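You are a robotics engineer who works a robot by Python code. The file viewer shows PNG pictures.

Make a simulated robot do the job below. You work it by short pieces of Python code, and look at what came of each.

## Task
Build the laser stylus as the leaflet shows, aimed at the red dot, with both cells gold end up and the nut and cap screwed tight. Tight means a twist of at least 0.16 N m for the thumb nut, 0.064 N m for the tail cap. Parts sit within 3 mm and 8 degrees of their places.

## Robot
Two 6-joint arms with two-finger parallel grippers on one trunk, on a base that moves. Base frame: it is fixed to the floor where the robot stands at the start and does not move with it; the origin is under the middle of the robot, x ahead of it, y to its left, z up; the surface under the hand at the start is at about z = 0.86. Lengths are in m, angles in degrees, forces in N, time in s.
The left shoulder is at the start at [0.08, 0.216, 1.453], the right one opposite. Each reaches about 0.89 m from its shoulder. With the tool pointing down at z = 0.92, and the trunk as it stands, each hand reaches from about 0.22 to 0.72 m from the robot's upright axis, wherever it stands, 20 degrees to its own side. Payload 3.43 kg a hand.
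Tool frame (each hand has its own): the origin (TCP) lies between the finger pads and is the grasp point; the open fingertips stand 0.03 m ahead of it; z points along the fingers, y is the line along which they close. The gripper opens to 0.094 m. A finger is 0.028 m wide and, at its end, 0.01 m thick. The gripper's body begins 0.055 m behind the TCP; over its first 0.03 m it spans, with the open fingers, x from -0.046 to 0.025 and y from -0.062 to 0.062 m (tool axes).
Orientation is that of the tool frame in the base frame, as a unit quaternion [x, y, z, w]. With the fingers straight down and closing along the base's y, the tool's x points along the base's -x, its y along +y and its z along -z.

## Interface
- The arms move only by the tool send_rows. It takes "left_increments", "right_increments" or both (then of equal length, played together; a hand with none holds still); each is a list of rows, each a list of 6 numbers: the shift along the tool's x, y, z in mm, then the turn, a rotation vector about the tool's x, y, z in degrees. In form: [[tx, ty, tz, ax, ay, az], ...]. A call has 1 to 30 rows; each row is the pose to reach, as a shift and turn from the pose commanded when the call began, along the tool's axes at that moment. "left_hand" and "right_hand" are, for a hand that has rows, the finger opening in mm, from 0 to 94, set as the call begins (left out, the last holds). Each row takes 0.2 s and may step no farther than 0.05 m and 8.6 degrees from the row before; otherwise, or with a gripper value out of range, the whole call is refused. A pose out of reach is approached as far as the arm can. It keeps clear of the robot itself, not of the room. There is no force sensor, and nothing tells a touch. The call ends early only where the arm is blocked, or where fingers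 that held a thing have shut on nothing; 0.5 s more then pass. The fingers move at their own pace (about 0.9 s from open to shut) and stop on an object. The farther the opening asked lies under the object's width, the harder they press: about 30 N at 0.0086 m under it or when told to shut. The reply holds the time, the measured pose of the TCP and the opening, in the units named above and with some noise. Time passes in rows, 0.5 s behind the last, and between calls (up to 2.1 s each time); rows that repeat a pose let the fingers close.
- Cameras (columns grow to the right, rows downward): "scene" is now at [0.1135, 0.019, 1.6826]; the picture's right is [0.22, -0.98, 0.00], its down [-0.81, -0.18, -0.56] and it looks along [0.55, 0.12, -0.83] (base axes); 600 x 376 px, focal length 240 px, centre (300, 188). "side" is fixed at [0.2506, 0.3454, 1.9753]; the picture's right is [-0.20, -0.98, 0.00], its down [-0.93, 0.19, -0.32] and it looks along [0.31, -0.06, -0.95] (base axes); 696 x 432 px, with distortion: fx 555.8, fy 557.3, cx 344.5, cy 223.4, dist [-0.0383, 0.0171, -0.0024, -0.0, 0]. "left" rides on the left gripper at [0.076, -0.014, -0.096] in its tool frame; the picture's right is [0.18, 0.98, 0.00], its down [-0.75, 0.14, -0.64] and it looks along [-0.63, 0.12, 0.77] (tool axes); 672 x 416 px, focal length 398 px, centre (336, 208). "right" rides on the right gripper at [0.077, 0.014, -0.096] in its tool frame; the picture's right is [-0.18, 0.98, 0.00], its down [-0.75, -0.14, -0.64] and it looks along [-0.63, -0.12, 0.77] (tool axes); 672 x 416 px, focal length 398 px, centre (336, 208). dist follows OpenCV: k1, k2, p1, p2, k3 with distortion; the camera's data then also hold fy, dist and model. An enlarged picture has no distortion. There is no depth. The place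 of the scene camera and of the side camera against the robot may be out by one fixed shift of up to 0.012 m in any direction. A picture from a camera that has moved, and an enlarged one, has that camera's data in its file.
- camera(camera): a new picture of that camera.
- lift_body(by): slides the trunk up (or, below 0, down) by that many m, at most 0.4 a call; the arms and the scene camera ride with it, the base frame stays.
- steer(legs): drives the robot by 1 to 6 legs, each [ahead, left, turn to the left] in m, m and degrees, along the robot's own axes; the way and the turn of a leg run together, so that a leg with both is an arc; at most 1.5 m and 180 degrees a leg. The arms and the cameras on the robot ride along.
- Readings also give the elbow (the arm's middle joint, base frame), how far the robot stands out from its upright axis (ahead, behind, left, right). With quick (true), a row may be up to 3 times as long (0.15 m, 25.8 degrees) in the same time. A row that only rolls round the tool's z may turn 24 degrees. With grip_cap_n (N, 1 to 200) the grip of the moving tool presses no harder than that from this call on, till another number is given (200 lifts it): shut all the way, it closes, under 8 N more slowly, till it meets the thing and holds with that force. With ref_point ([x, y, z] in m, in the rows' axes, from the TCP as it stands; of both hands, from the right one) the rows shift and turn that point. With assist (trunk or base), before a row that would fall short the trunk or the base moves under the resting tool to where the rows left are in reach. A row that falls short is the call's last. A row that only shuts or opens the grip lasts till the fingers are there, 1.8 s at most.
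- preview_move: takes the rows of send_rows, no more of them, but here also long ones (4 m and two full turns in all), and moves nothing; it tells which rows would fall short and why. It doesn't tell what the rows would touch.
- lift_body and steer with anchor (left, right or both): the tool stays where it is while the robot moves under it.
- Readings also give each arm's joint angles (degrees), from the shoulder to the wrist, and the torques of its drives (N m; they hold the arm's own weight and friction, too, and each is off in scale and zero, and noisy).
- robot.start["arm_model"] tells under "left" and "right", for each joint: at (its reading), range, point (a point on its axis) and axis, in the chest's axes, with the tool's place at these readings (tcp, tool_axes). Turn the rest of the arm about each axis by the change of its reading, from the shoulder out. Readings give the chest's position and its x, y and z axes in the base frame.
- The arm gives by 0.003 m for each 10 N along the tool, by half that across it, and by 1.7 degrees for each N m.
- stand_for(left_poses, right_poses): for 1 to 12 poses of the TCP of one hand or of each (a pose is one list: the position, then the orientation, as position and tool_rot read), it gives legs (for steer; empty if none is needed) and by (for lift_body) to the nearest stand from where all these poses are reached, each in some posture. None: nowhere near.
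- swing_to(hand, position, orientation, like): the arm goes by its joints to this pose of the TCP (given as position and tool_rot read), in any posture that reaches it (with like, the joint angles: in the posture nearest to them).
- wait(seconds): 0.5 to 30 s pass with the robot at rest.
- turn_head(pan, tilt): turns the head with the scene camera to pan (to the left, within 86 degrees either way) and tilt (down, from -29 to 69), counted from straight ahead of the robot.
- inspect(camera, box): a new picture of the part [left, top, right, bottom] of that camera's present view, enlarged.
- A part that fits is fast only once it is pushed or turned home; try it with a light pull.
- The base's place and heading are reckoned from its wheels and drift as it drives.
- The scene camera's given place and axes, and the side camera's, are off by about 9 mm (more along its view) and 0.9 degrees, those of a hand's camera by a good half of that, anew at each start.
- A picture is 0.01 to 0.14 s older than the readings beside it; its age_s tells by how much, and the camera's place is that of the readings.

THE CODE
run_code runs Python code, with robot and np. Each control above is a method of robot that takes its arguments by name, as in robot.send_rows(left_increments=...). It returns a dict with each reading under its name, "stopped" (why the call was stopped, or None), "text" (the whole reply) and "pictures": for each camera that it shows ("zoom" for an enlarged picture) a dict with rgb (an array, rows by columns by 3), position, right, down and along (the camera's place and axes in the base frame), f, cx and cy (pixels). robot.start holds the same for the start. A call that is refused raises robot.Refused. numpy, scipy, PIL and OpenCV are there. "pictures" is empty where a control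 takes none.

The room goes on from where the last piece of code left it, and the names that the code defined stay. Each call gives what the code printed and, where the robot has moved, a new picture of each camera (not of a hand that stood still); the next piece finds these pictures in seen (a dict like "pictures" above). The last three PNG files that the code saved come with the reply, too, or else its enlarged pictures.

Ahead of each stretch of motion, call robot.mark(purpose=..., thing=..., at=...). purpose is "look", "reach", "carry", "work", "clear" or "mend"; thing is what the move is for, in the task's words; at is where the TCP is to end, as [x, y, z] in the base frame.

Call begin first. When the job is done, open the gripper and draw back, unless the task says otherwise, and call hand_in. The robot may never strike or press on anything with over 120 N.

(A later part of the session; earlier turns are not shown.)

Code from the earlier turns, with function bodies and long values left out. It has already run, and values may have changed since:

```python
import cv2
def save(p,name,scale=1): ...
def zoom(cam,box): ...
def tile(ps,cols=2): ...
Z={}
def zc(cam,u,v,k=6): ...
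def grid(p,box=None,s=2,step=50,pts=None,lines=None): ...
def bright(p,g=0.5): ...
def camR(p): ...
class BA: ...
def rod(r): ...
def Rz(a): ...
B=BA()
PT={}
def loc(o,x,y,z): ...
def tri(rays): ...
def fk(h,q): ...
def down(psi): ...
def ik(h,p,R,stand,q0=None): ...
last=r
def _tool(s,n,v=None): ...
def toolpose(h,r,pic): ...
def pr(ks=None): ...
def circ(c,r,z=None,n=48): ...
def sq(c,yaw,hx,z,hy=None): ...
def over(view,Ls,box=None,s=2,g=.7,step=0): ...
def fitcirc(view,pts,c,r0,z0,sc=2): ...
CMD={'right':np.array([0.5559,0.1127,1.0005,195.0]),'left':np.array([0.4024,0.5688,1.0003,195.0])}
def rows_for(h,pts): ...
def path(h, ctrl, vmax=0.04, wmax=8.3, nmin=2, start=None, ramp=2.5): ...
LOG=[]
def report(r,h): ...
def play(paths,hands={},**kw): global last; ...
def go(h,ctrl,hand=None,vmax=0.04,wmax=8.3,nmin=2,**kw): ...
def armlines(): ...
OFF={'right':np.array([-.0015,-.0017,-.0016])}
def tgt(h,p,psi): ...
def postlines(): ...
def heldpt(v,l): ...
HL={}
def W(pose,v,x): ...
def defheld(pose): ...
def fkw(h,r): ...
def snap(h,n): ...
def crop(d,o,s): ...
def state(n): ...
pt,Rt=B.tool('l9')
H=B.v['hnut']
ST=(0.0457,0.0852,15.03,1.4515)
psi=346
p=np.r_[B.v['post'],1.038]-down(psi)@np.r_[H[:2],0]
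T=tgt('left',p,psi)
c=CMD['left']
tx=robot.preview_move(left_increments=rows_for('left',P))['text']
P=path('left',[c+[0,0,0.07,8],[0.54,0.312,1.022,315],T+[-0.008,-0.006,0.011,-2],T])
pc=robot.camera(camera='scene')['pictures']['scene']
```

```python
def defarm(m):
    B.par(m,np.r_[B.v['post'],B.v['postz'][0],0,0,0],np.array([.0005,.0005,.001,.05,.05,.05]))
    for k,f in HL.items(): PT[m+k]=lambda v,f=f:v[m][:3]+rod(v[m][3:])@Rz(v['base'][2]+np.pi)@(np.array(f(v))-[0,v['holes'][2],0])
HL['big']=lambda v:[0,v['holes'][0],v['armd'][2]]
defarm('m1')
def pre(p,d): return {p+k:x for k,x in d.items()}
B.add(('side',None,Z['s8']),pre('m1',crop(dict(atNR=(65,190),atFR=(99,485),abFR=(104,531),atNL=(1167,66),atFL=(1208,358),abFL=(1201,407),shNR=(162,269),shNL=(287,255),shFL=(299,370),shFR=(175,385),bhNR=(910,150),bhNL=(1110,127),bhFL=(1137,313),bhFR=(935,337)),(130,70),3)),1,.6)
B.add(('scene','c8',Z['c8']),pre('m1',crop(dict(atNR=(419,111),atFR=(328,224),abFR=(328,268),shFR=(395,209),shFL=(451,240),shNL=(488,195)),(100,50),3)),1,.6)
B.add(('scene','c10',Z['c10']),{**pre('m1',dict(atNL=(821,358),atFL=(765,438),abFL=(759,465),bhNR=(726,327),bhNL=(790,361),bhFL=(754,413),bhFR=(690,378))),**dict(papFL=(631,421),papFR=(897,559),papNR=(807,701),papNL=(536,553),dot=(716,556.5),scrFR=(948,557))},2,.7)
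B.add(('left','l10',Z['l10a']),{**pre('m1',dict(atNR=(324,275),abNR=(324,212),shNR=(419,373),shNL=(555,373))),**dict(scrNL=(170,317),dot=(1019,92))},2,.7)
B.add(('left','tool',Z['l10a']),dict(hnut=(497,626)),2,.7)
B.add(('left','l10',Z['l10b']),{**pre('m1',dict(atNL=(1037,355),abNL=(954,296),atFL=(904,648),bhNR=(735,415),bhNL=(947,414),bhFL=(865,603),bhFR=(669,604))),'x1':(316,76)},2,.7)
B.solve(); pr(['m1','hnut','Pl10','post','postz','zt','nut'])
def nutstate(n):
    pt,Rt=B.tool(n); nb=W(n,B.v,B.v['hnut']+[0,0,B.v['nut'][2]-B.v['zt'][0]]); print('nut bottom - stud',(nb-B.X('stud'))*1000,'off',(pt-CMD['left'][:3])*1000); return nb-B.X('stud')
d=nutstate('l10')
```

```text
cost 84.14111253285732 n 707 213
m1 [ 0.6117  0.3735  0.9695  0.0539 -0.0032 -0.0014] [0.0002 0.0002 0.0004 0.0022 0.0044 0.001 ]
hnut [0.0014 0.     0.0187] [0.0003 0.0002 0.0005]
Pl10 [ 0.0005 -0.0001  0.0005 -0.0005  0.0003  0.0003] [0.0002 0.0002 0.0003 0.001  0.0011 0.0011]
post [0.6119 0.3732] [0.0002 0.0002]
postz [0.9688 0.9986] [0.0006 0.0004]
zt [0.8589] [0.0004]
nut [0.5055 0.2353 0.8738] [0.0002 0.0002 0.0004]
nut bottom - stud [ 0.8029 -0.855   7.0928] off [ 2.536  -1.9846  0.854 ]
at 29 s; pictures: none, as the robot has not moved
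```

```python
def track(h,pose,refposes,names=None,k=3,half=18,srch=30,minsc=0.8,verbose=True):
    got={}
    for view,n,uv,sig in list(B.obs):
        if view[0]!=h or view[1] not in refposes or n in got or (names and n not in names): continue
        X=B.X(n); full=dict(f=398.1,cx=336,cy=208) if h!='scene' else dict(f=240.3,cx=300,cy=188); q=B.proj((h,pose,full),X)
        if not(6<q[0]<2*full['cx']-6 and 6<q[1]<2*full['cy']-6): continue
        pic=zc(h,q[0],q[1],k); nv=(h,pose,pic); q=B.proj(nv,X)
        E=X+np.array([[0,0,0],[.002,0,0],[0,.002,0]]); a=B.proj(view,E); a+=uv-a[0]; b=B.proj(nv,E); b=b-b[0]+half+.5
        M=cv2.getAffineTransform((a-.5).astype(np.float32),(b-.5).astype(np.float32))
        T_=cv2.warpAffine(np.ascontiguousarray(view[2]['rgb']),M,(2*half+1,2*half+1),flags=cv2.INTER_CUBIC,borderMode=cv2.BORDER_REPLICATE)
        m=half+srch; I=cv2.getRectSubPix(np.ascontiguousarray(pic['rgb']),(2*m+1,2*m+1),(float(q[0]-.5),float(q[1]-.5)))
        R=cv2.matchTemplate(I,T_,cv2.TM_CCOEFF_NORMED); _,sc,_,(x,y)=cv2.minMaxLoc(R)
        if sc<minsc or not(0<x<2*srch and 0<y<2*srch): continue
        sx=.5*(R[y,x-1]-R[y,x+1])/(R[y,x-1]-2*sc+R[y,x+1]); sy=.5*(R[y-1,x]-R[y+1,x])/(R[y-1,x]-2*sc+R[y+1,x])
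        dd=np.array([x+sx-srch,y+sy-srch]); got[n]=(round(sc,2),dd.round(1).tolist()); B.obs.append((nv,n,q+dd,1.2))
    if verbose: print(got)
c=CMD['left']
go('left',[c+np.r_[-d[:2],-0.002,0],c+np.r_[-d[:2],-0.0058,0]],vmax=0.004)
snap('left','l11'); track('left','l11',['l10']); B.solve(); d=nutstate('l11')
save(zc('scene',300,180),'a.png')
```

```text
left t 30.3 cmd [  0.6079   0.3754   1.0327 346.    ] err mm [ 1.1 -1.   0. ] rot [ 0.21 -0.14 -0.01] w 0.0262 
   q [-8.7, 33.6, 0.0, 75.1, -0.2, -108.5, 159.6] tq [-0.18, 23.49, -0.3, 8.4, -0.13, 0.11, 0.21] chest [0.0457, 0.0853, 1.4512] stop None
left cam [0.6089 0.3738 1.0329] [166.02   0.18  -0.16] read [0.609  0.3744 1.0327] [165.99   0.09  -0.24]
{'m1atNR': (0.97, [0.8999999761581421, 4.400000095367432]), 'm1abNR': (0.99, [1.100000023841858, 3.5999999046325684]), 'm1shNR': (0.91, [-0.699999988079071, 3.5999999046325684]), 'm1shNL': (0.96, [-0.699999988079071, 3.5]), 'scrNL': (0.98, [0.30000001192092896, 2.200000047683716]), 'dot': (0.99, [-1.2000000476837158, 3.200000047683716]), 'm1atNL': (0.99, [-4.5, 3.299999952316284]), 'm1abNL': (0.88, [-14.100000381469727, -1.2999999523162842]), 'm1atFL': (1.0, [-3.200000047683716, 2.299999952316284]), 'm1bhNR': (0.99, [-2.9000000953674316, 3.9000000953674316]), 'm1bhNL': (0.96, [-2.0, 3.799999952316284]), 'm1bhFL': (0.93, [-2.299999952316284, 3.299999952316284]), 'm1bhFR': (0.91, [-3.4000000953674316, 2.700000047683716]), 'x1': (0.97, [-1.399999976158142, 2.5])}
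cost 123.36096212389201 n 741 219
  left l11 m1abNL [7.5607 4.0432]
  left l11 m1bhNL [-2.3151 -1.2267]
nut bottom - stud [-0.972   0.6392  0.7464] off [ 1.5263 -1.3256  0.441 ]
at 30 s; pictures: scene, left, side, a.png
```

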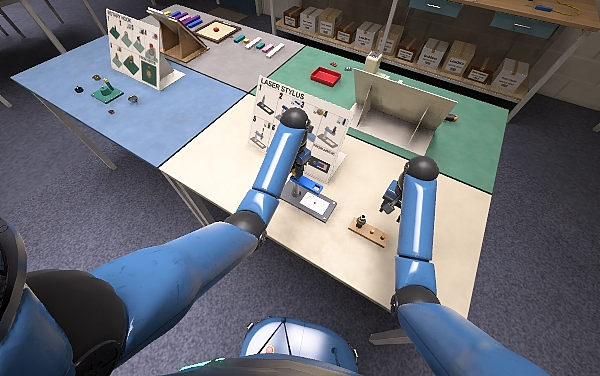

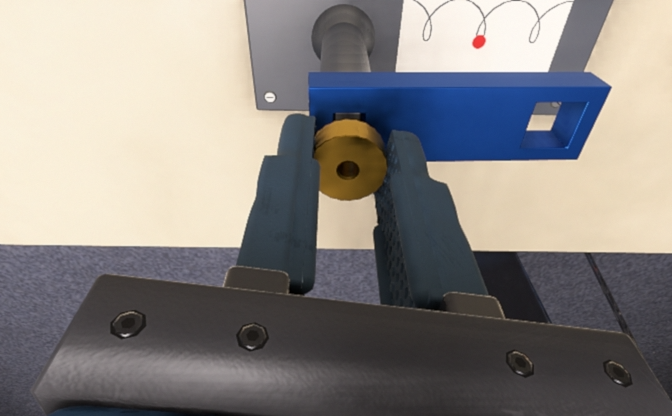

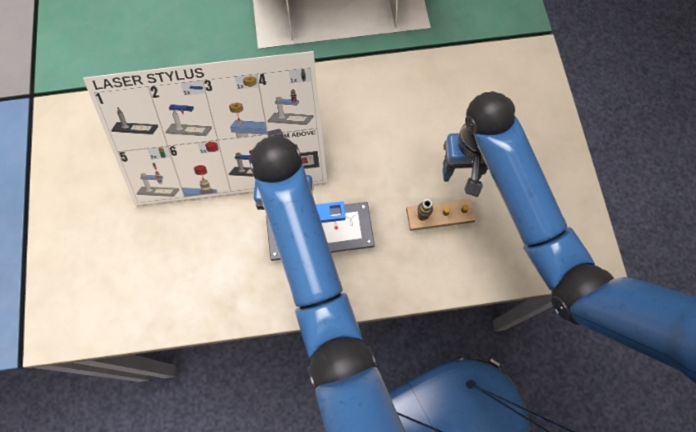

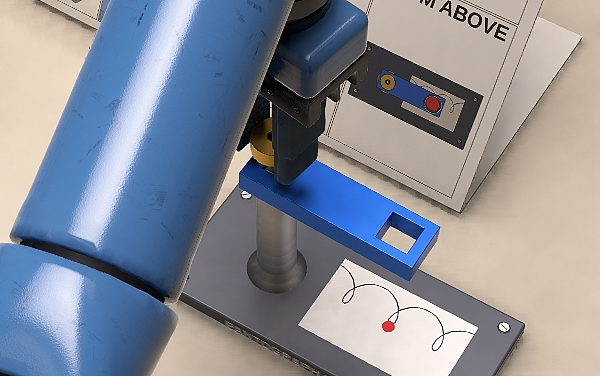

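```python
def prune(th=2.5):
    r=B.res(B.v); n0=len(B.obs); B.obs=[o for i,o in enumerate(B.obs) if np.hypot(*r[2*i:2*i+2])<th]
    if len(B.obs)<n0: B.solve()
prune(); d=nutstate('l11'); c=CMD['left']
go('left',[c+np.r_[-d[:2],0,0],c+np.r_[-d[:2],-0.001,0],c+np.r_[-d[:2],-0.006,0]],vmax=0.002)
snap('left','l12'); track('left','l12',['l10'],names=['m1atNR','scrNL','dot','m1atNL','m1atFL','m1bhNR','m1bhFL','m1bhFR','x1']); B.solve(); d=nutstate('l12')
Z['l12a']=zc('left',345,165,4); H=B.v['hnut']; save(over(('left','tool',Z['l12a']),[circ(H,.0139),circ(H,.0139,H[2]+.011),circ(H,.0041)],s=1),'a.png')
```

```text
cost 87.65923127489873 n 739 219
nut bottom - stud [-0.9727  0.6419  0.824 ] off [ 1.5    -1.3429  0.3113]
left t 31.8 cmd [  0.6089   0.3748   1.0267 346.    ] err mm [ 1.1 -0.7 -0.2] rot [ 0.2  -0.26 -0.01] w 0.0262 
   q [-8.7, 33.6, 0.0, 74.0, -0.2, -107.3, 159.7] tq [-0.16, 23.02, 0.01, 8.93, -0.08, -0.01, 0.21] chest [0.0456, 0.0852, 1.4512] stop None
left cam [0.6104 0.3732 1.0261] [165.94   0.18  -0.28] read [0.61   0.3741 1.0265] [165.99   0.2   -0.26]
{'m1atNR': (0.95, [2.700000047683716, 3.700000047683716]), 'scrNL': (0.98, [0.6000000238418579, 1.899999976158142]), 'dot': (0.99, [0.0, 3.0]), 'm1atNL': (1.0, [-1.100000023841858, 3.0999999046325684]), 'm1atFL': (1.0, [-0.800000011920929, 2.799999952316284]), 'm1bhNR': (0.99, [-0.10000000149011612, 3.9000000953674316]), 'm1bhFL': (0.91, [0.20000000298023224, 3.700000047683716]), 'm1bhFR': (0.93, [-0.699999988079071, 2.9000000953674316]), 'x1': (0.99, [0.0, 2.200000047683716])}
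cost 89.53805231983328 n 763 225
nut bottom - stud [ 0.3368  0.4294 -5.8182] off [ 1.7293 -0.9679 -0.37  ]
at 32 s; pictures: scene, left, side, a.png
```

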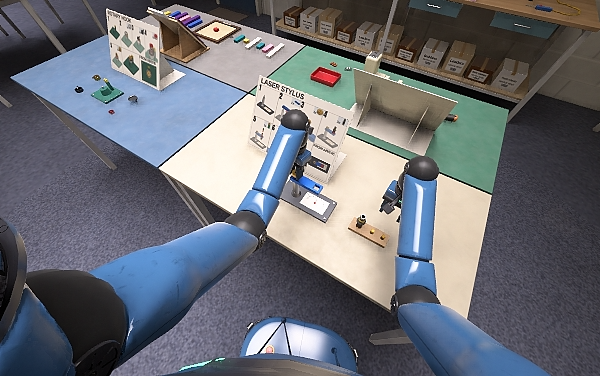

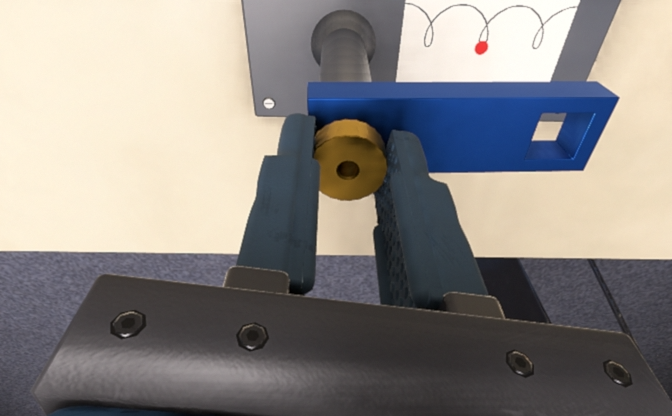

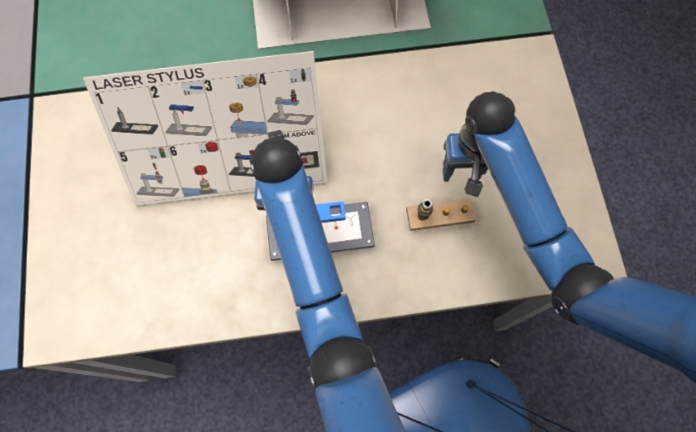

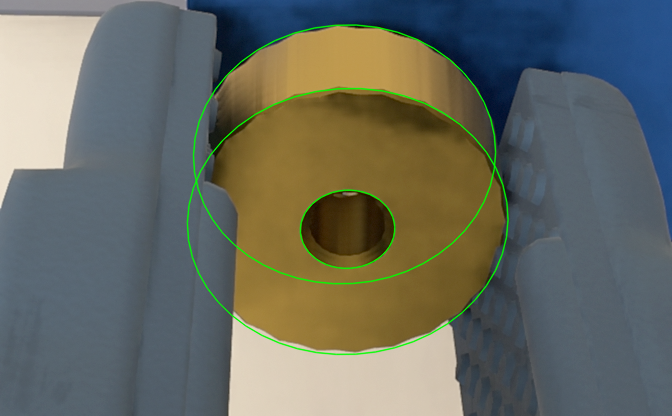

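```python
c=CMD['left']
go('left',[c+np.r_[-d[:2]*0.8,-0.0065,0]],vmax=0.002)
TN=['m1atNR','scrNL','dot','m1atNL','m1atFL','m1bhNR','m1bhFL','m1bhFR','x1']
snap('left','l13'); track('left','l13',['l10'],names=TN); B.solve(); d=nutstate('l13')
Z['l13a']=zc('left',345,165,4); H=B.v['hnut']; save(over(('left','tool',Z['l13a']),[circ(H,.0139),circ(H,.0139,H[2]+.011),circ(H,.0041)],s=1),'a.png')
```

```text
left t 32.8 cmd [  0.6086   0.3744   1.0202 346.    ] err mm [ 1.6 -0.1  2.1] rot [ 0.33 -0.16  0.11] w 0.0261 
   q [-8.7, 33.5, 0.0, 73.3, -0.2, -106.7, 159.7] tq [-0.43, 19.59, -0.16, 5.49, 0.18, -0.08, 0.19] chest [0.0451, 0.0851, 1.4513] stop None
left cam [0.6113 0.3746 1.0227] [166.04  -0.    -0.16] read [0.6102 0.3743 1.0223] [166.1    0.07  -0.35]
{'m1atNR': (0.92, [-7.300000190734863, -2.5999999046325684]), 'scrNL': (0.98, [-4.0, -0.699999988079071]), 'dot': (0.99, [-5.0, -0.8999999761581421]), 'm1atNL': (1.0, [-9.100000381469727, -4.0]), 'm1atFL': (0.99, [-7.0, -3.5999999046325684]), 'm1bhNR': (0.99, [-8.300000190734863, -3.0999999046325684]), 'm1bhFL': (0.91, [-7.0, -2.4000000953674316]), 'm1bhFR': (0.9, [-8.100000381469727, -3.200000047683716]), 'x1': (0.97, [-5.599999904632568, -1.2000000476837158])}
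cost 93.21510942227494 n 787 231
nut bottom - stud [ 0.2044  0.25   -9.3288] off [ 1.9755 -0.6952  2.6357]
at 33 s; pictures: scene, left, side, a.png
```

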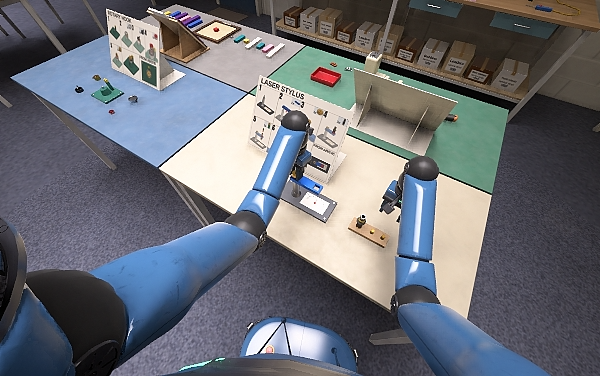

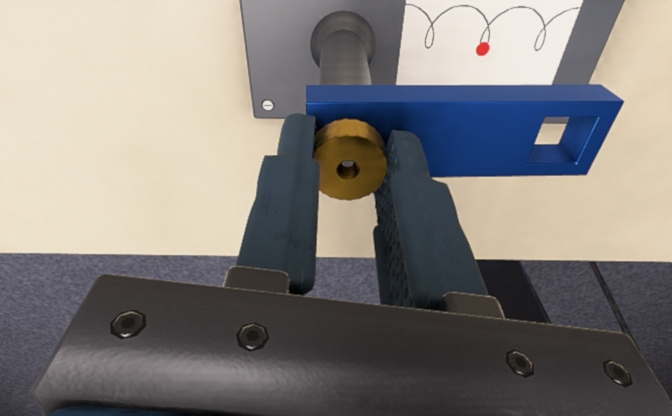

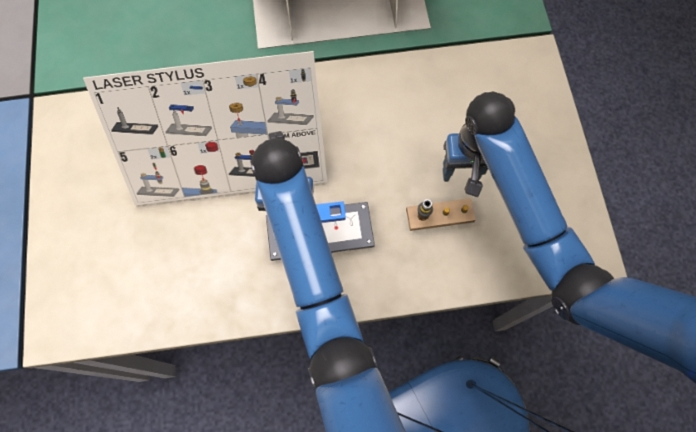

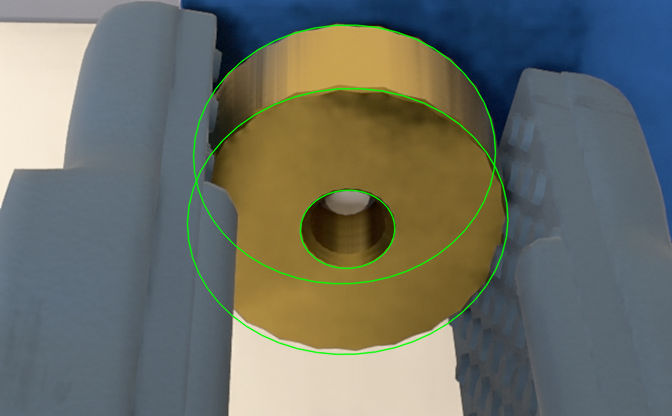

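```python
def turn(h,deg,ref=(0,0),step=20,dz=0,hand=None,**kw):
    global last
    n=1
    while True:
        i=np.arange(n); w=np.minimum(1,np.minimum(i+1,n-i)/2)
        if w.sum()*step>=abs(deg): break
        n+=1
    s=np.cumsum(w)/w.sum(); a={h+'_increments':[[0,0,float(x*dz*1000),0,0,float(x*deg)] for x in s]}
    if hand is not None: a[h+'_hand']=hand
    if np.any(ref): a['ref_point']=[float(ref[0]),float(ref[1]),0]
    last=robot.send_rows(**a,**kw); c=CMD[h]; r3=np.r_[ref,0]
    CMD[h]=np.r_[c[:3]+down(c[3])@r3-down(c[3]-deg)@r3-[0,0,dz],c[3]-deg]; report(last,h); LOG.append((h,CMD[h].copy(),{k:v for k,v in last.items() if k!='pictures'}))
    if last['stopped']: print(last['text']); raise RuntimeError(last['stopped'])
robot.mark(purpose='work',thing='screw the thumb nut tight',at=[0.612,0.373,1.019])
turn('left',170,ref=H[:2])
snap('left','l14')
Z['l14a']=zc('left',345,165,4); save(over(('left','tool',Z['l14a']),[circ(H,.0139),circ(H,.0139,H[2]+.011),circ(H,.0041)],s=1),'a.png'); Z['s14']=zc('side',315,222); save(tile([Z['s10'],Z['s14']]),'b.png')
```

```text
left t 35.2 cmd [  0.6114   0.3739   1.0202 176.    ] err mm [ 2.5 -0.4  2.2] rot [-0.01 -0.34 -0.13] w 0.0261 
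   q [-8.6, 34.0, 0.0, 72.5, 0.2, -106.2, -10.4] tq [0.33, 19.39, 0.13, 7.03, -0.08, -0.31, 0.18] chest [0.0462, 0.0835, 1.4526] stop None
left cam [0.614  0.3731 1.0219] [-4.18 -0.35 -0.08] read [0.6139 0.3735 1.0224] [-4.13 -0.34  0.01]
at 35 s; pictures: scene, left, side, a.png, b.png
```

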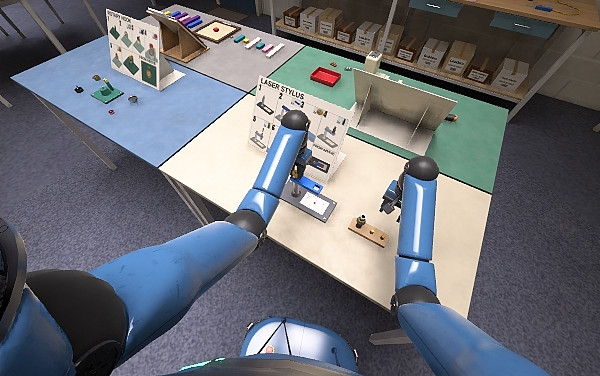

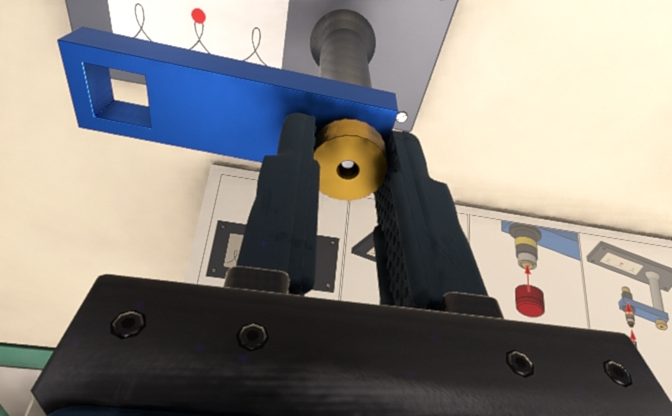

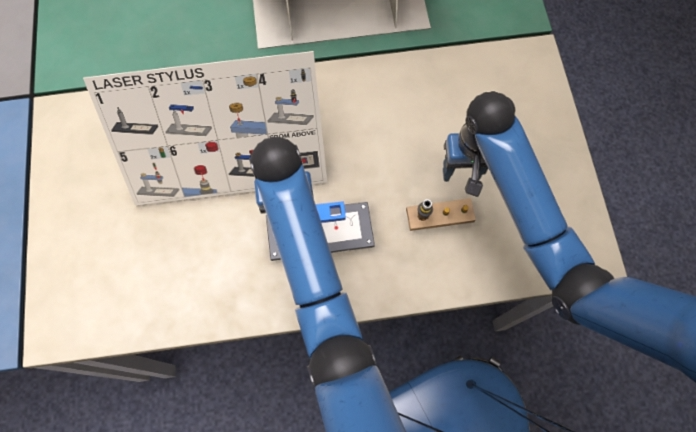

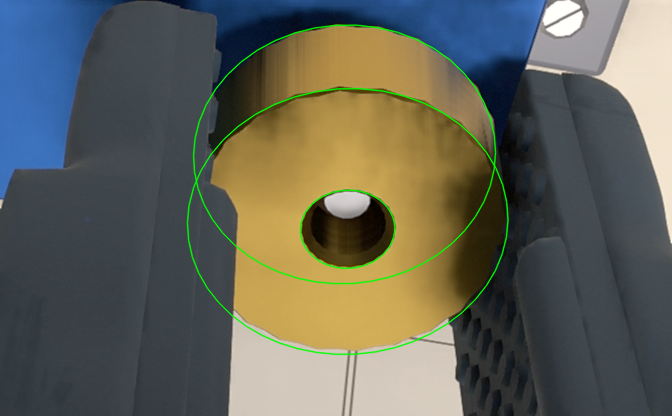

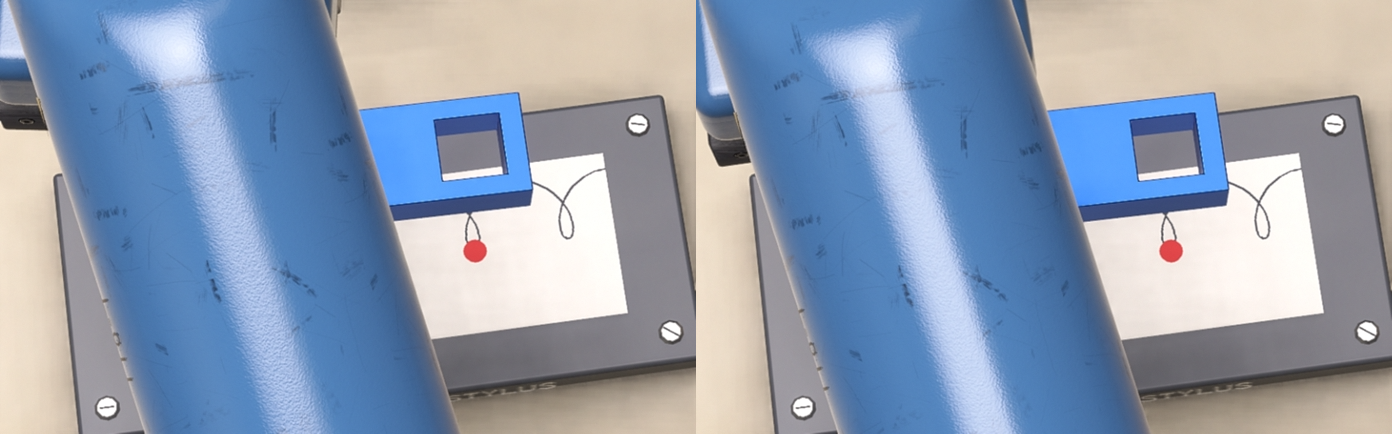

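```python
TN2=['scrFL','dot','m1atNL','m1atFL','m1bhNR','m1bhFL','m1bhFR','x1']
Z['l14z']=zc('left',347,170,6)
turn('left',157,ref=H[:2])
snap('left','l15'); Z['l15z']=zc('left',347,170,6)
save(tile([grid(bright(Z[k],.6),box=[236,110,436,290],s=3,step=20) for k in ['l14z','l15z']]),'a.png')
track('left','l15',['l10'],names=TN); B.solve(); prune(); d=nutstate('l15')
```

```text
left t 37.3 cmd [ 0.6086  0.3736  1.0202 19.    ] err mm [ 1.5 -0.6 -0.2] rot [ 0.    0.   -0.24] w 0.0261 
   q [-8.8, 33.7, 0.0, 72.8, 0.0, -106.7, -167.5] tq [-0.11, 20.64, -0.02, 6.99, 0.08, 0.11, 0.16] chest [0.0452, 0.0851, 1.4517] stop None
left cam [0.6103 0.373  1.0226] [-161.31   -0.02   -0.03] read [0.6101 0.373  1.02  ] [-161.24    0.      0.  ]
{'scrNL': (0.96, [-0.30000001192092896, -1.399999976158142]), 'dot': (0.99, [-2.0, 0.4000000059604645]), 'm1atNL': (0.9, [-8.699999809265137, 2.4000000953674316]), 'm1atFL': (1.0, [-4.300000190734863, -0.8999999761581421]), 'm1bhFL': (0.85, [-4.300000190734863, -0.20000000298023224]), 'x1': (0.98, [-1.399999976158142, -0.30000001192092896])}
cost 102.22826137653794 n 811 243
  left l15 m1atNL [ 3.058  -1.7784]
cost 95.53434437595286 n 809 243
nut bottom - stud [ -0.0191  -0.0409 -10.5173] off [ 1.8217 -0.8388  1.4168]
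at 37 s; pictures: scene, left, side, a.png
```

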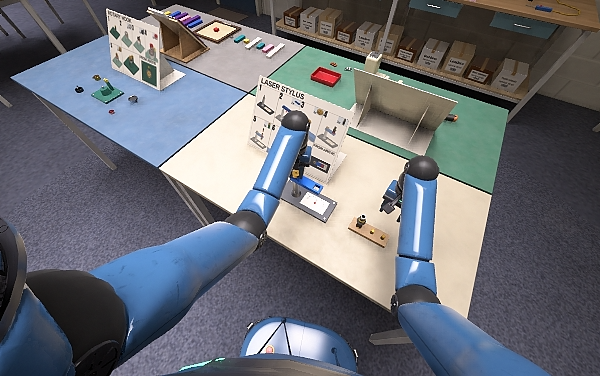

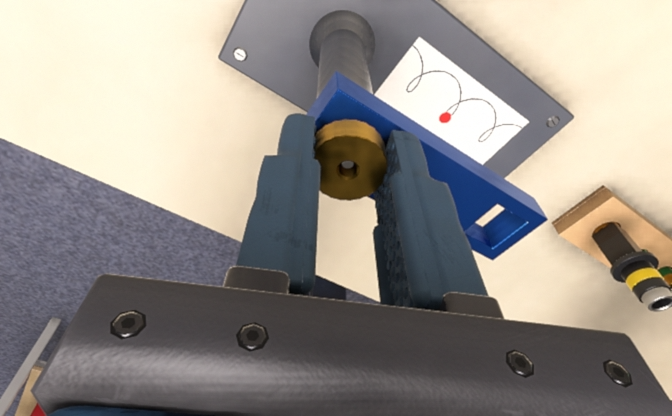

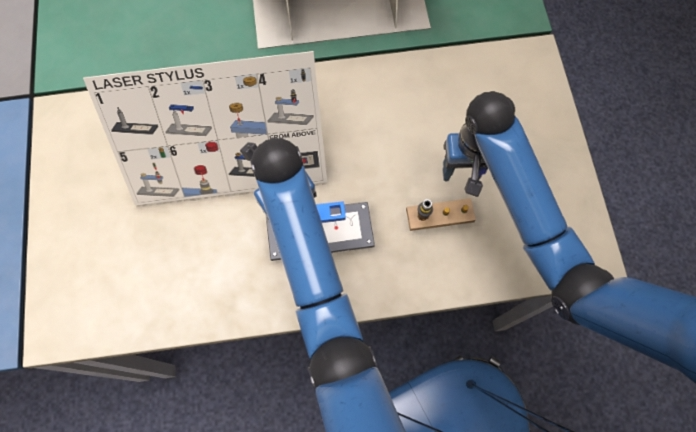

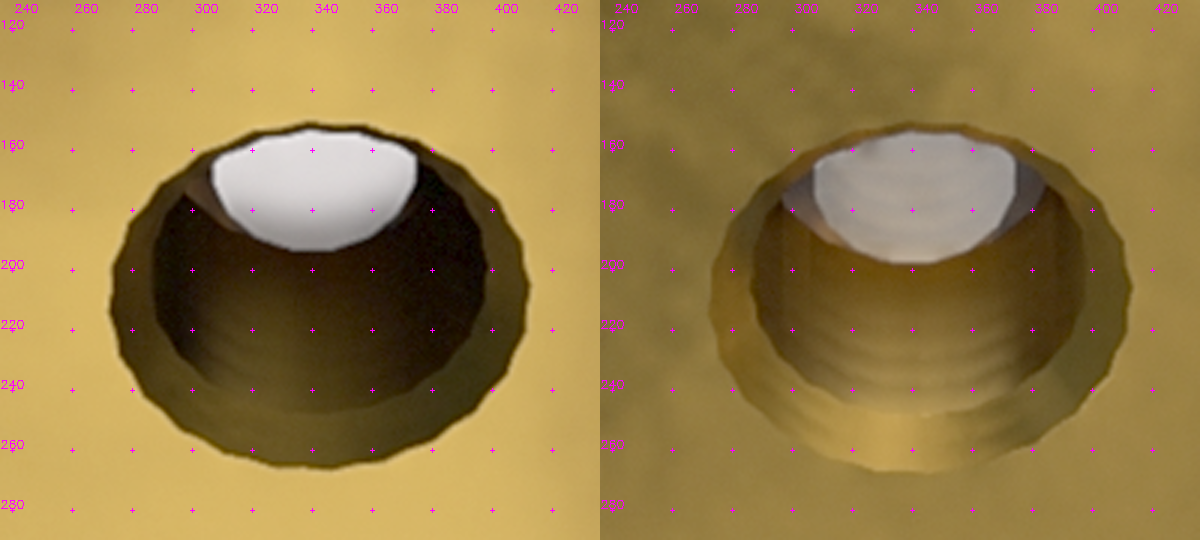

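```python
c,dv=B.ray(('left','tool',Z['l15z']),(339,198)); print('stud top in tool',c+dv*((H[0]-.002)-c[0])/dv[0],H)
def rewind(h,deg,shift=(0,0,0),step=23.5):
    global last
    n=int(np.ceil((abs(deg)-8-10)/step)); ang=np.r_[8+np.arange(n+1)*(abs(deg)-18)/n,abs(deg)]; c=CMD[h]
    P=[np.r_[c[:3]+shift,c[3]+a] for a in ang]; play({h:P})
play({'left':[CMD['left']]},{'left':40})
OFF['left']=np.array([0.0017,-0.0010,0])
sh=np.r_[B.v['post']-OFF['left'][:2]-CMD['left'][:2],0]; print(sh)
rewind('left',334,sh)
snap('left','l16'); track('left','l16',['l10'],names=TN); B.solve(); prune(); pt,Rt=B.tool('l16'); print('tcp-post',(pt[:2]-B.v['post'])*1000,pt)
save(zc('left',345,150,3),'a.png'); save(zc('scene',300,180),'b.png')
```

```text
stud top in tool [-0.0006  0.0005  0.023 ] [0.0014 0.     0.0187]
left t 38.0 cmd [ 0.6086  0.3736  1.0202 19.    ] err mm [ 1.6 -0.5 -0.5] rot [-0.02  0.11  0.23] w 0.0405 
   q [-8.8, 33.7, 0.0, 72.7, 0.0, -106.5, -167.1] tq [-0.02, 23.79, -0.02, 8.59, -0.06, 0.07, 0.25] chest [0.0467, 0.0847, 1.4524] stop None
[0.0015 0.0006 0.    ]
left t 41.6 cmd [  0.6101   0.3742   1.0202 353.    ] err mm [ 0.7 -1.3 -1. ] rot [-0.22  0.13  0.12] w 0.0405 
   q [-8.6, 33.7, 0.0, 72.6, 0.2, -106.4, 166.9] tq [-0.11, 23.86, -0.02, 8.5, -0.06, 0.17, 0.2] chest [0.0466, 0.0847, 1.4524] stop None
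left cam [0.6116 0.3735 1.0193] [173.19   0.02   0.23] read [0.6108 0.3729 1.0192] [173.12  -0.1    0.24]
{'m1atNR': (0.9, [3.9000000953674316, -3.700000047683716]), 'scrNL': (0.98, [3.200000047683716, -1.899999976158142]), 'dot': (0.99, [1.7999999523162842, -2.0999999046325684]), 'm1atNL': (0.99, [-0.10000000149011612, -4.400000095367432]), 'm1atFL': (0.99, [0.699999988079071, -4.5]), 'm1bhNR': (0.93, [1.399999976158142, -5.099999904632568]), 'm1bhFL': (0.93, [1.7000000476837158, -4.0]), 'm1bhFR': (0.85, [0.8999999761581421, -4.699999809265137]), 'x1': (0.98, [1.7000000476837158, -2.5])}
cost 98.87995745288967 n 833 249
tcp-post [-0.7781  0.3113] [0.611  0.3735 1.0199]
at 42 s; pictures: scene, left, side, a.png, b.png
```

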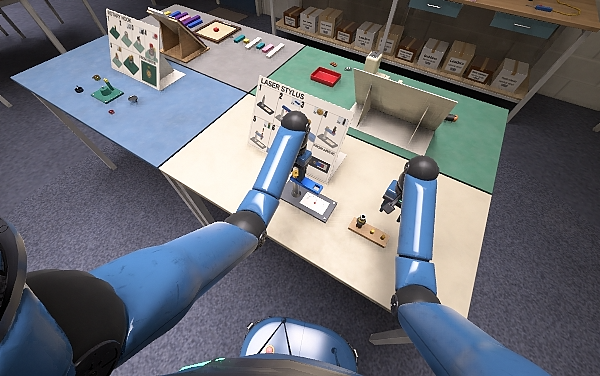

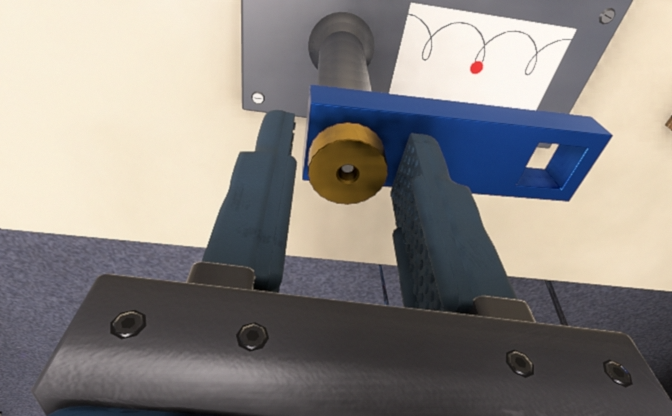

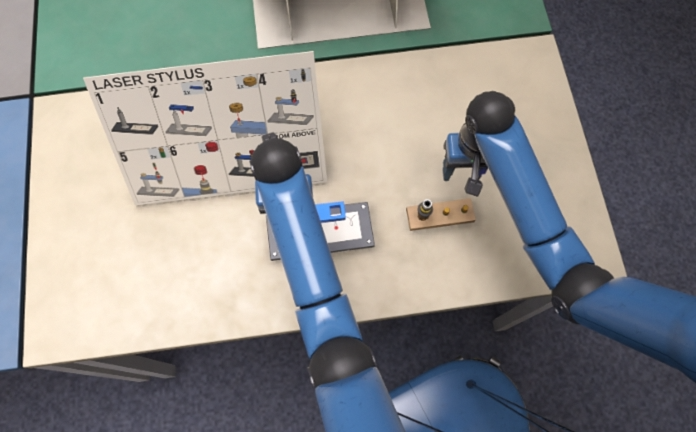

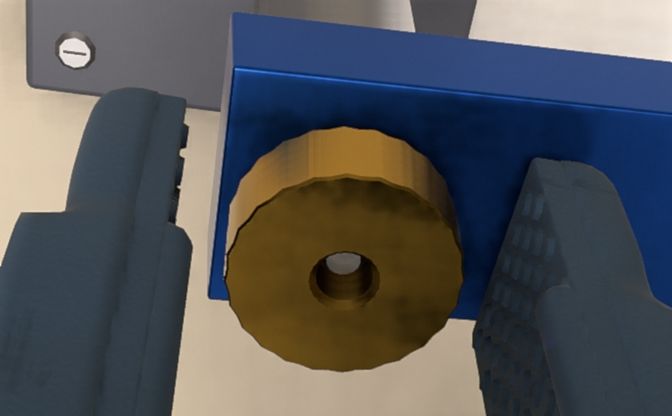

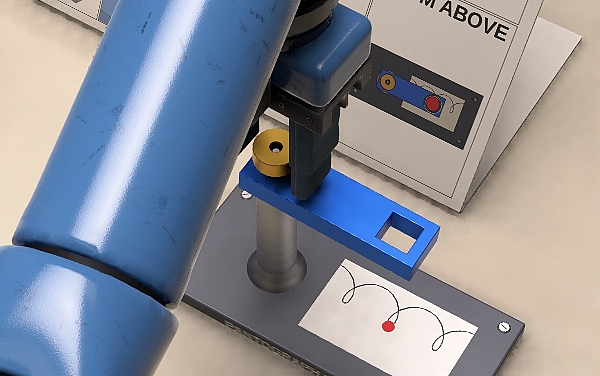

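```python
def turn(h,deg,ref=(0,0),step=22,dz=0,hand=None,**kw):
    global last
    n=1
    while True:
        i=np.arange(n); w=np.minimum(1,np.minimum(i+1,n-i)/2.7)
        if w.sum()*step>=abs(deg): break
        n+=1
    s=np.cumsum(w)/w.sum(); a={}
    if hand is not None: a[h+'_hand']=hand
    if np.any(ref): a['ref_point']=[float(ref[0]),float(ref[1]),0]
    try: last=robot.send_rows(**{h+'_increments':[[0,0,float(x*dz*1000),0,0,float(x*deg)] for x in s]},**a,**kw)
    except robot.Refused as e:
        print(e); last=robot.send_rows(**{h+'_increments':[[0,0,float(dz*1000),0,0,float(x*deg)] for x in s]},**a,**kw)
    c=CMD[h]; r3=np.r_[ref,0]
    CMD[h]=np.r_[c[:3]+down(c[3])@r3-down(c[3]-deg)@r3-[0,0,dz],c[3]-deg]; report(last,h); LOG.append((h,CMD[h].copy(),{k:v for k,v in last.items() if k!='pictures'}))
    if last['stopped']: print(last['text']); raise RuntimeError(last['stopped'])
play({'left':[CMD['left']]},{'left':0},grip_cap_n=18)
za=zc('left',347,168,4); ref=(0.0007,0)
turn('left',167,ref=ref,dz=0.0007)
zb=zc('left',347,168,4); save(tile([grid(bright(z,.6),box=[150,20,520,380],s=2,step=20) for z in [za,zb]]),'a.png'); save(tile([Z['s10'],zc('side',315,222)]),'b.png')
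```

```text
left t 42.5 cmd [  0.6101   0.3742   1.0202 353.    ] err mm [ 1.3 -0.6  0.4] rot [-0.11  0.12 -0.11] w 0.0267 
   q [-8.6, 33.9, 0.0, 72.4, 0.2, -106.4, 166.6] tq [0.25, 23.18, -0.11, 8.06, -0.08, 0.17, 0.19] chest [0.0465, 0.0846, 1.4524] stop None
left t 44.9 cmd [  0.6115   0.3742   1.0195 186.    ] err mm [ 1.1 -0.7 -0.7] rot [ 0.23  0.01 -0.04] w 0.0266 
   q [-8.8, 34.0, 0.0, 72.1, -0.2, -106.1, -0.3] tq [0.2, 24.0, -0.03, 9.23, -0.14, 0.16, 0.18] chest [0.0468, 0.0847, 1.4524] stop None
at 45 s; pictures: scene, left, side, a.png, b.png
```

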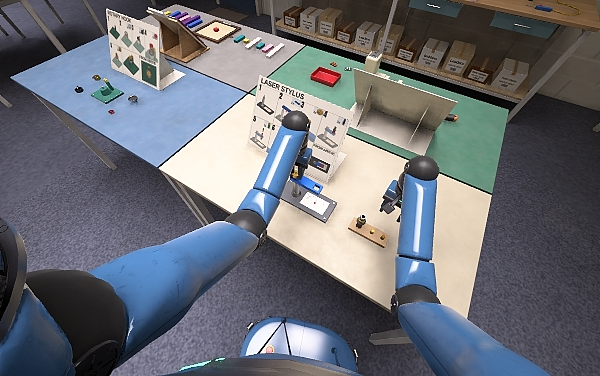

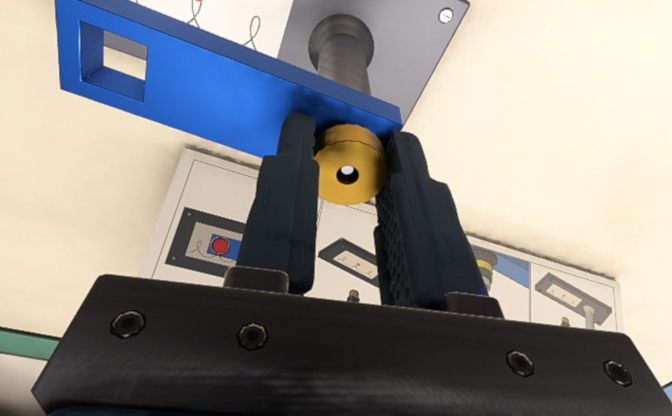

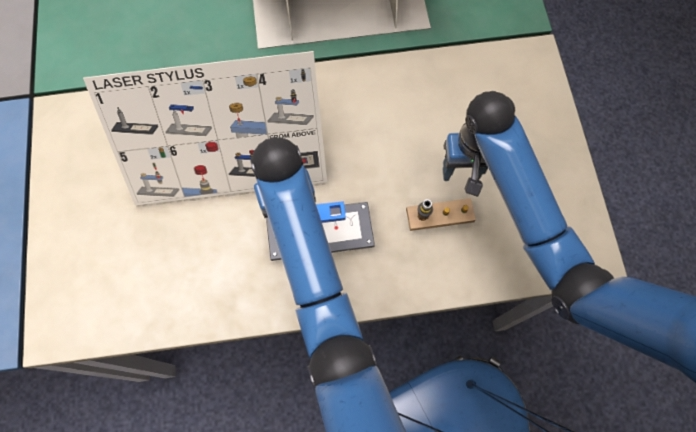

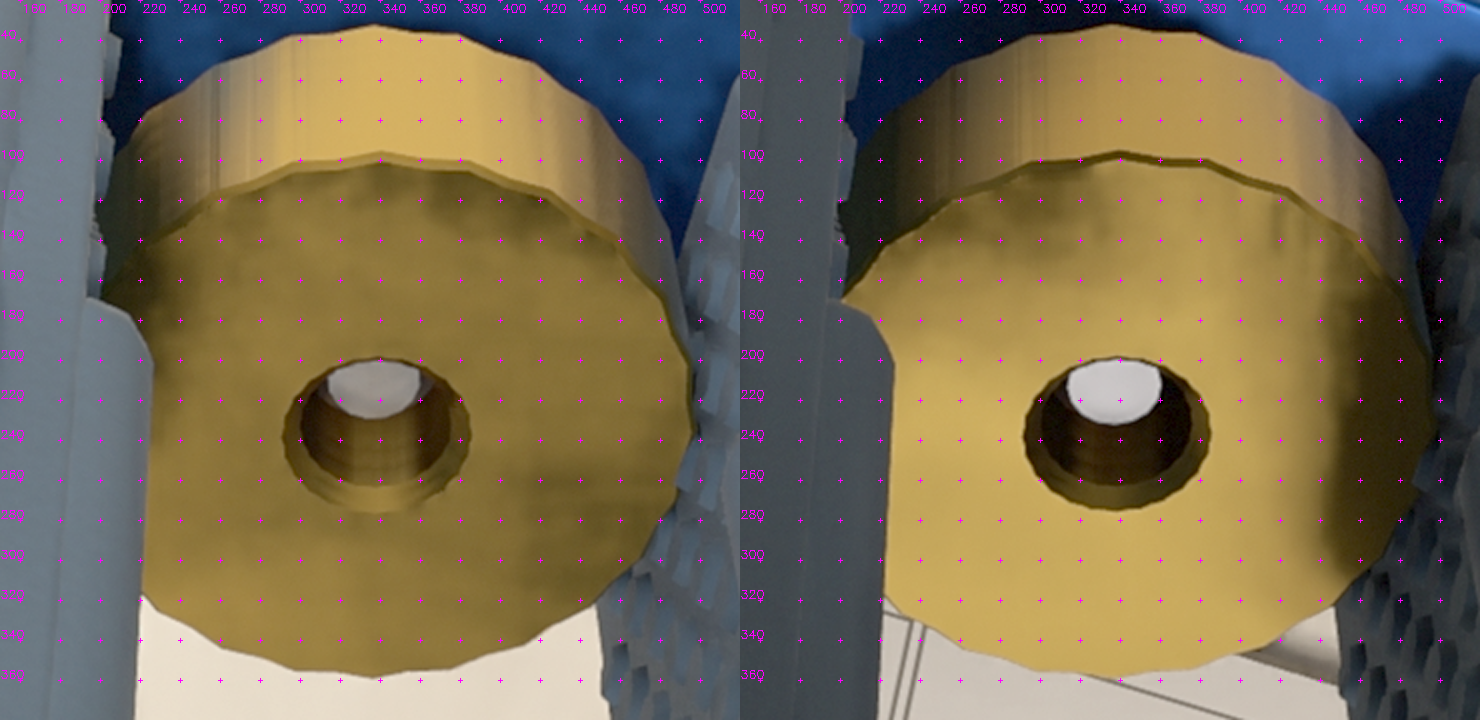

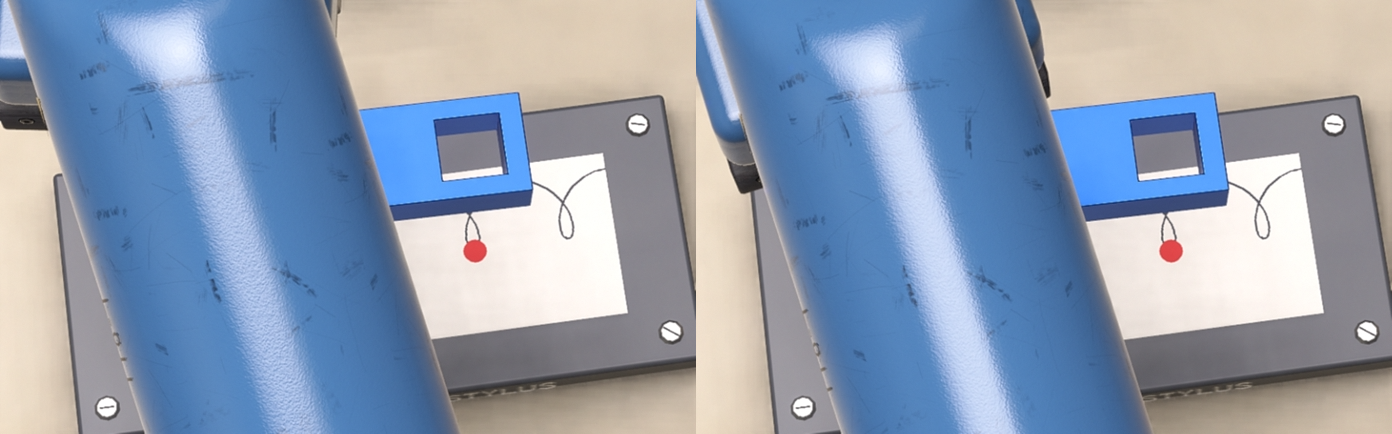

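```python
def shift_of(ref,new,uv,half=16,srch=25):
    T_=cv2.getRectSubPix(np.ascontiguousarray(ref['rgb']),(2*half+1,)*2,uv); I=cv2.getRectSubPix(np.ascontiguousarray(new['rgb']),(2*(half+srch)+1,)*2,uv)
    R=cv2.matchTemplate(I,T_,cv2.TM_CCOEFF_NORMED); _,sc,_,(x,y)=cv2.minMaxLoc(R); return (x-srch,y-srch,round(sc,2))
def sidecheck():
    z=zc('side',315,222); o=[shift_of(Z['s10'],z,uv) for uv in [(638.,124.),(475.,251.),(517.,94.)]]; print('screw,dot,arm',o); return o,z
turn('left',167,ref=ref,dz=0.0006)
o,z=sidecheck(); zc_=zc('left',347,168,4); save(tile([grid(bright(z_,.6),box=[150,20,520,380],s=2,step=20) for z_ in [zb,zc_]]),'a.png')
```

```text
left t 47.2 cmd [ 0.6101  0.3739  1.0189 19.    ] err mm [ 0.9 -0.  -0.5] rot [-0.23 -0.04  0.  ] w 0.0265 
   q [-8.6, 33.7, 0.0, 72.4, 0.2, -106.0, -167.4] tq [0.06, 21.59, -0.1, 6.9, -0.4, 0.17, 0.16] chest [0.0462, 0.0843, 1.4524] stop None
screw,dot,arm [(0, 0, 1.0), (0, 0, 1.0), (0, 0, 1.0)]
at 47 s; pictures: scene, left, side, a.png
```

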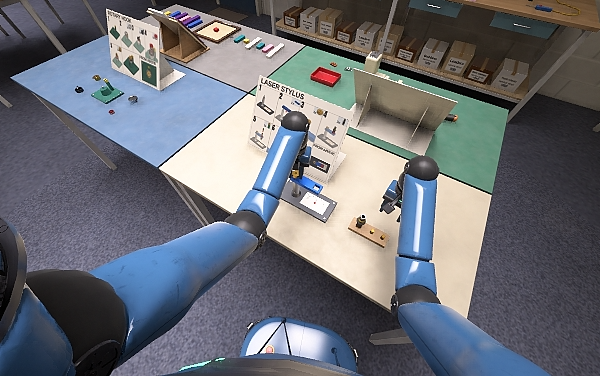

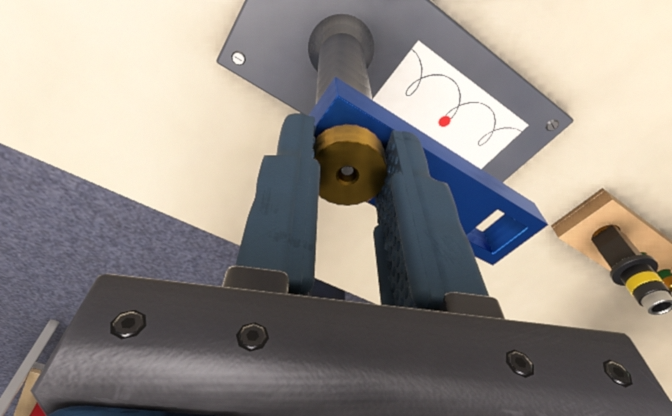

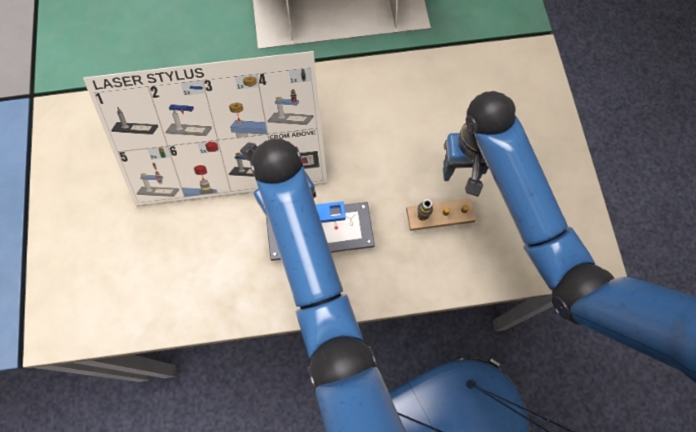

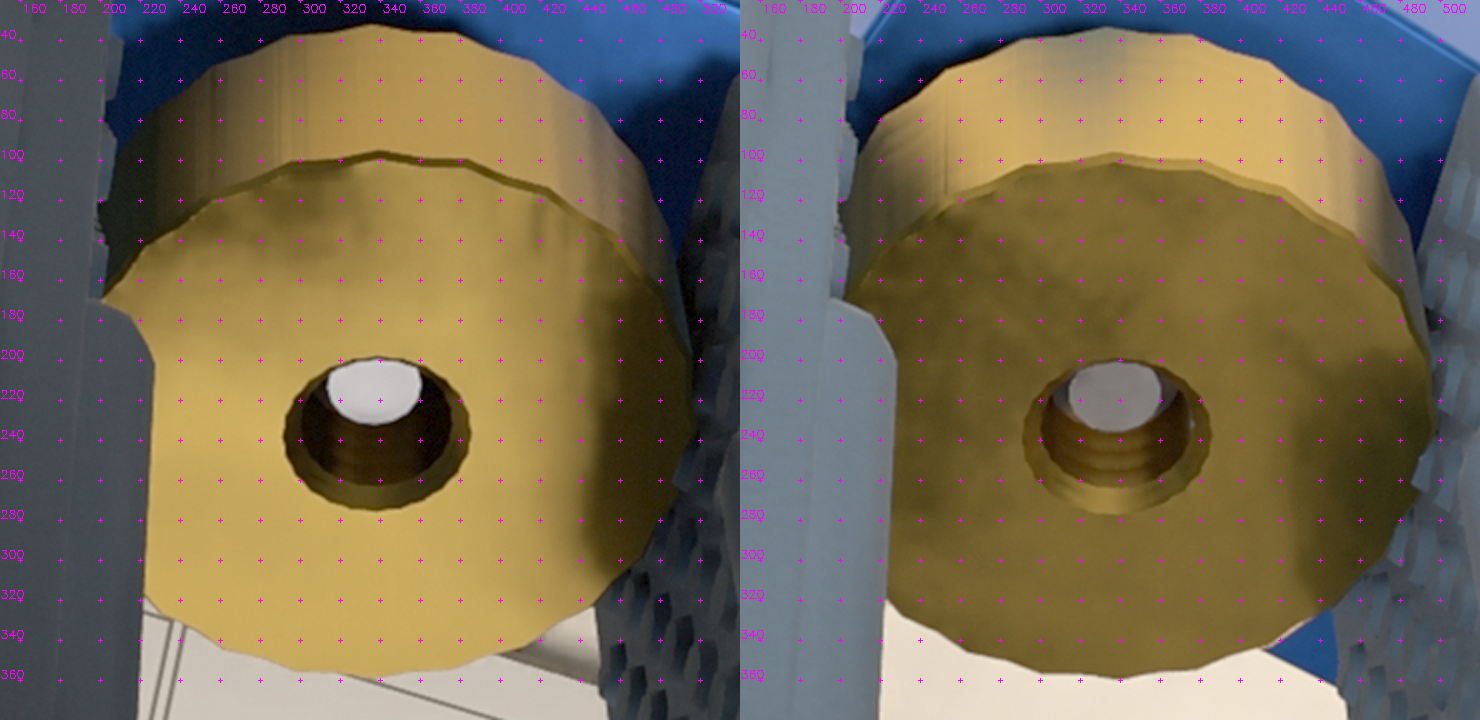

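```python
def nut_regrip(up=0.0012):
    play({'left':[CMD['left']]},{'left':40})
    rewind('left',353-CMD['left'][3],np.r_[np.array([0.6103,0.3741])-CMD['left'][:2],up])
    play({'left':[CMD['left']]},{'left':0})
def nutview(): return grid(bright(zc('left',347,168,4),.6),box=[170,20,510,380],s=1.4,step=0)
def nut_stroke(segs):
    ims=[nutview()]
    for a in segs:
        turn('left',a,ref=(0.0005,0),dz=a/360*0.0012); o,z=sidecheck(); ims.append(nutview())
        if abs(last['left_joint torques'][6]-0.18)>0.12 or max(abs(o[0][0]),abs(o[0][1]))>1: print('resistance'); break
    save(tile(ims,3),'a.png'); save(tile([Z['s10'],z]),'b.png')
nut_regrip(); nut_stroke([167,167])
```

```text
left t 48.1 cmd [ 0.6101  0.3739  1.0189 19.    ] err mm [ 1.3  0.4 -1.2] rot [-0.11 -0.02  0.  ] w 0.0396 
   q [-8.6, 33.6, 0.0, 72.5, 0.2, -106.0, -167.5] tq [-0.01, 23.63, 0.09, 8.31, -0.06, 0.11, 0.21] chest [0.0465, 0.0844, 1.4524] stop None
left t 51.9 cmd [  0.6103   0.3741   1.0201 353.    ] err mm [ 1.   0.1 -0. ] rot [-0.12 -0.11 -0.11] w 0.0396 
   q [-8.6, 33.6, 0.0, 72.8, 0.1, -106.3, 166.5] tq [0.15, 23.03, -0.14, 8.31, -0.03, 0.14, 0.18] chest [0.0466, 0.0847, 1.4524] stop None
left t 53.2 cmd [  0.6103   0.3741   1.0201 353.    ] err mm [ 1.4 -0.2  0.3] rot [-0.11  0.01  0.  ] w 0.0266 
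   q [-8.6, 33.7, 0.0, 72.6, 0.1, -106.3, 166.6] tq [-0.06, 23.34, 0.1, 7.85, -0.07, 0.17, 0.18] chest [0.0464, 0.0845, 1.4524] stop None
left t 55.7 cmd [  0.6113   0.3741   1.0195 186.    ] err mm [ 0.1 -1.5 -0.5] rot [-0.11 -0.01 -0.04] w 0.0266 
   q [-8.7, 34.0, 0.0, 72.1, 0.1, -106.1, -0.3] tq [0.0, 21.88, -0.17, 7.95, 0.07, -0.22, 0.19] chest [0.0469, 0.0848, 1.4524] stop None
screw,dot,arm [(0, 0, 1.0), (0, 0, 1.0), (0, 0, 1.0)]
left t 58.1 cmd [ 0.6103  0.3739  1.019  19.    ] err mm [1.6 0.  1. ] rot [-0.02  0.11  0.  ] w 0.0266 
   q [-8.7, 33.9, 0.0, 72.1, 0.0, -106.1, -167.3] tq [0.29, 24.71, -0.31, 8.79, -0.04, 0.52, 0.12] chest [0.045, 0.0837, 1.4531] stop None
screw,dot,arm [(0, 0, 1.0), (0, 0, 1.0), (0, 0, 1.0)]
at 58 s; pictures: scene, side, a.png, b.png
```

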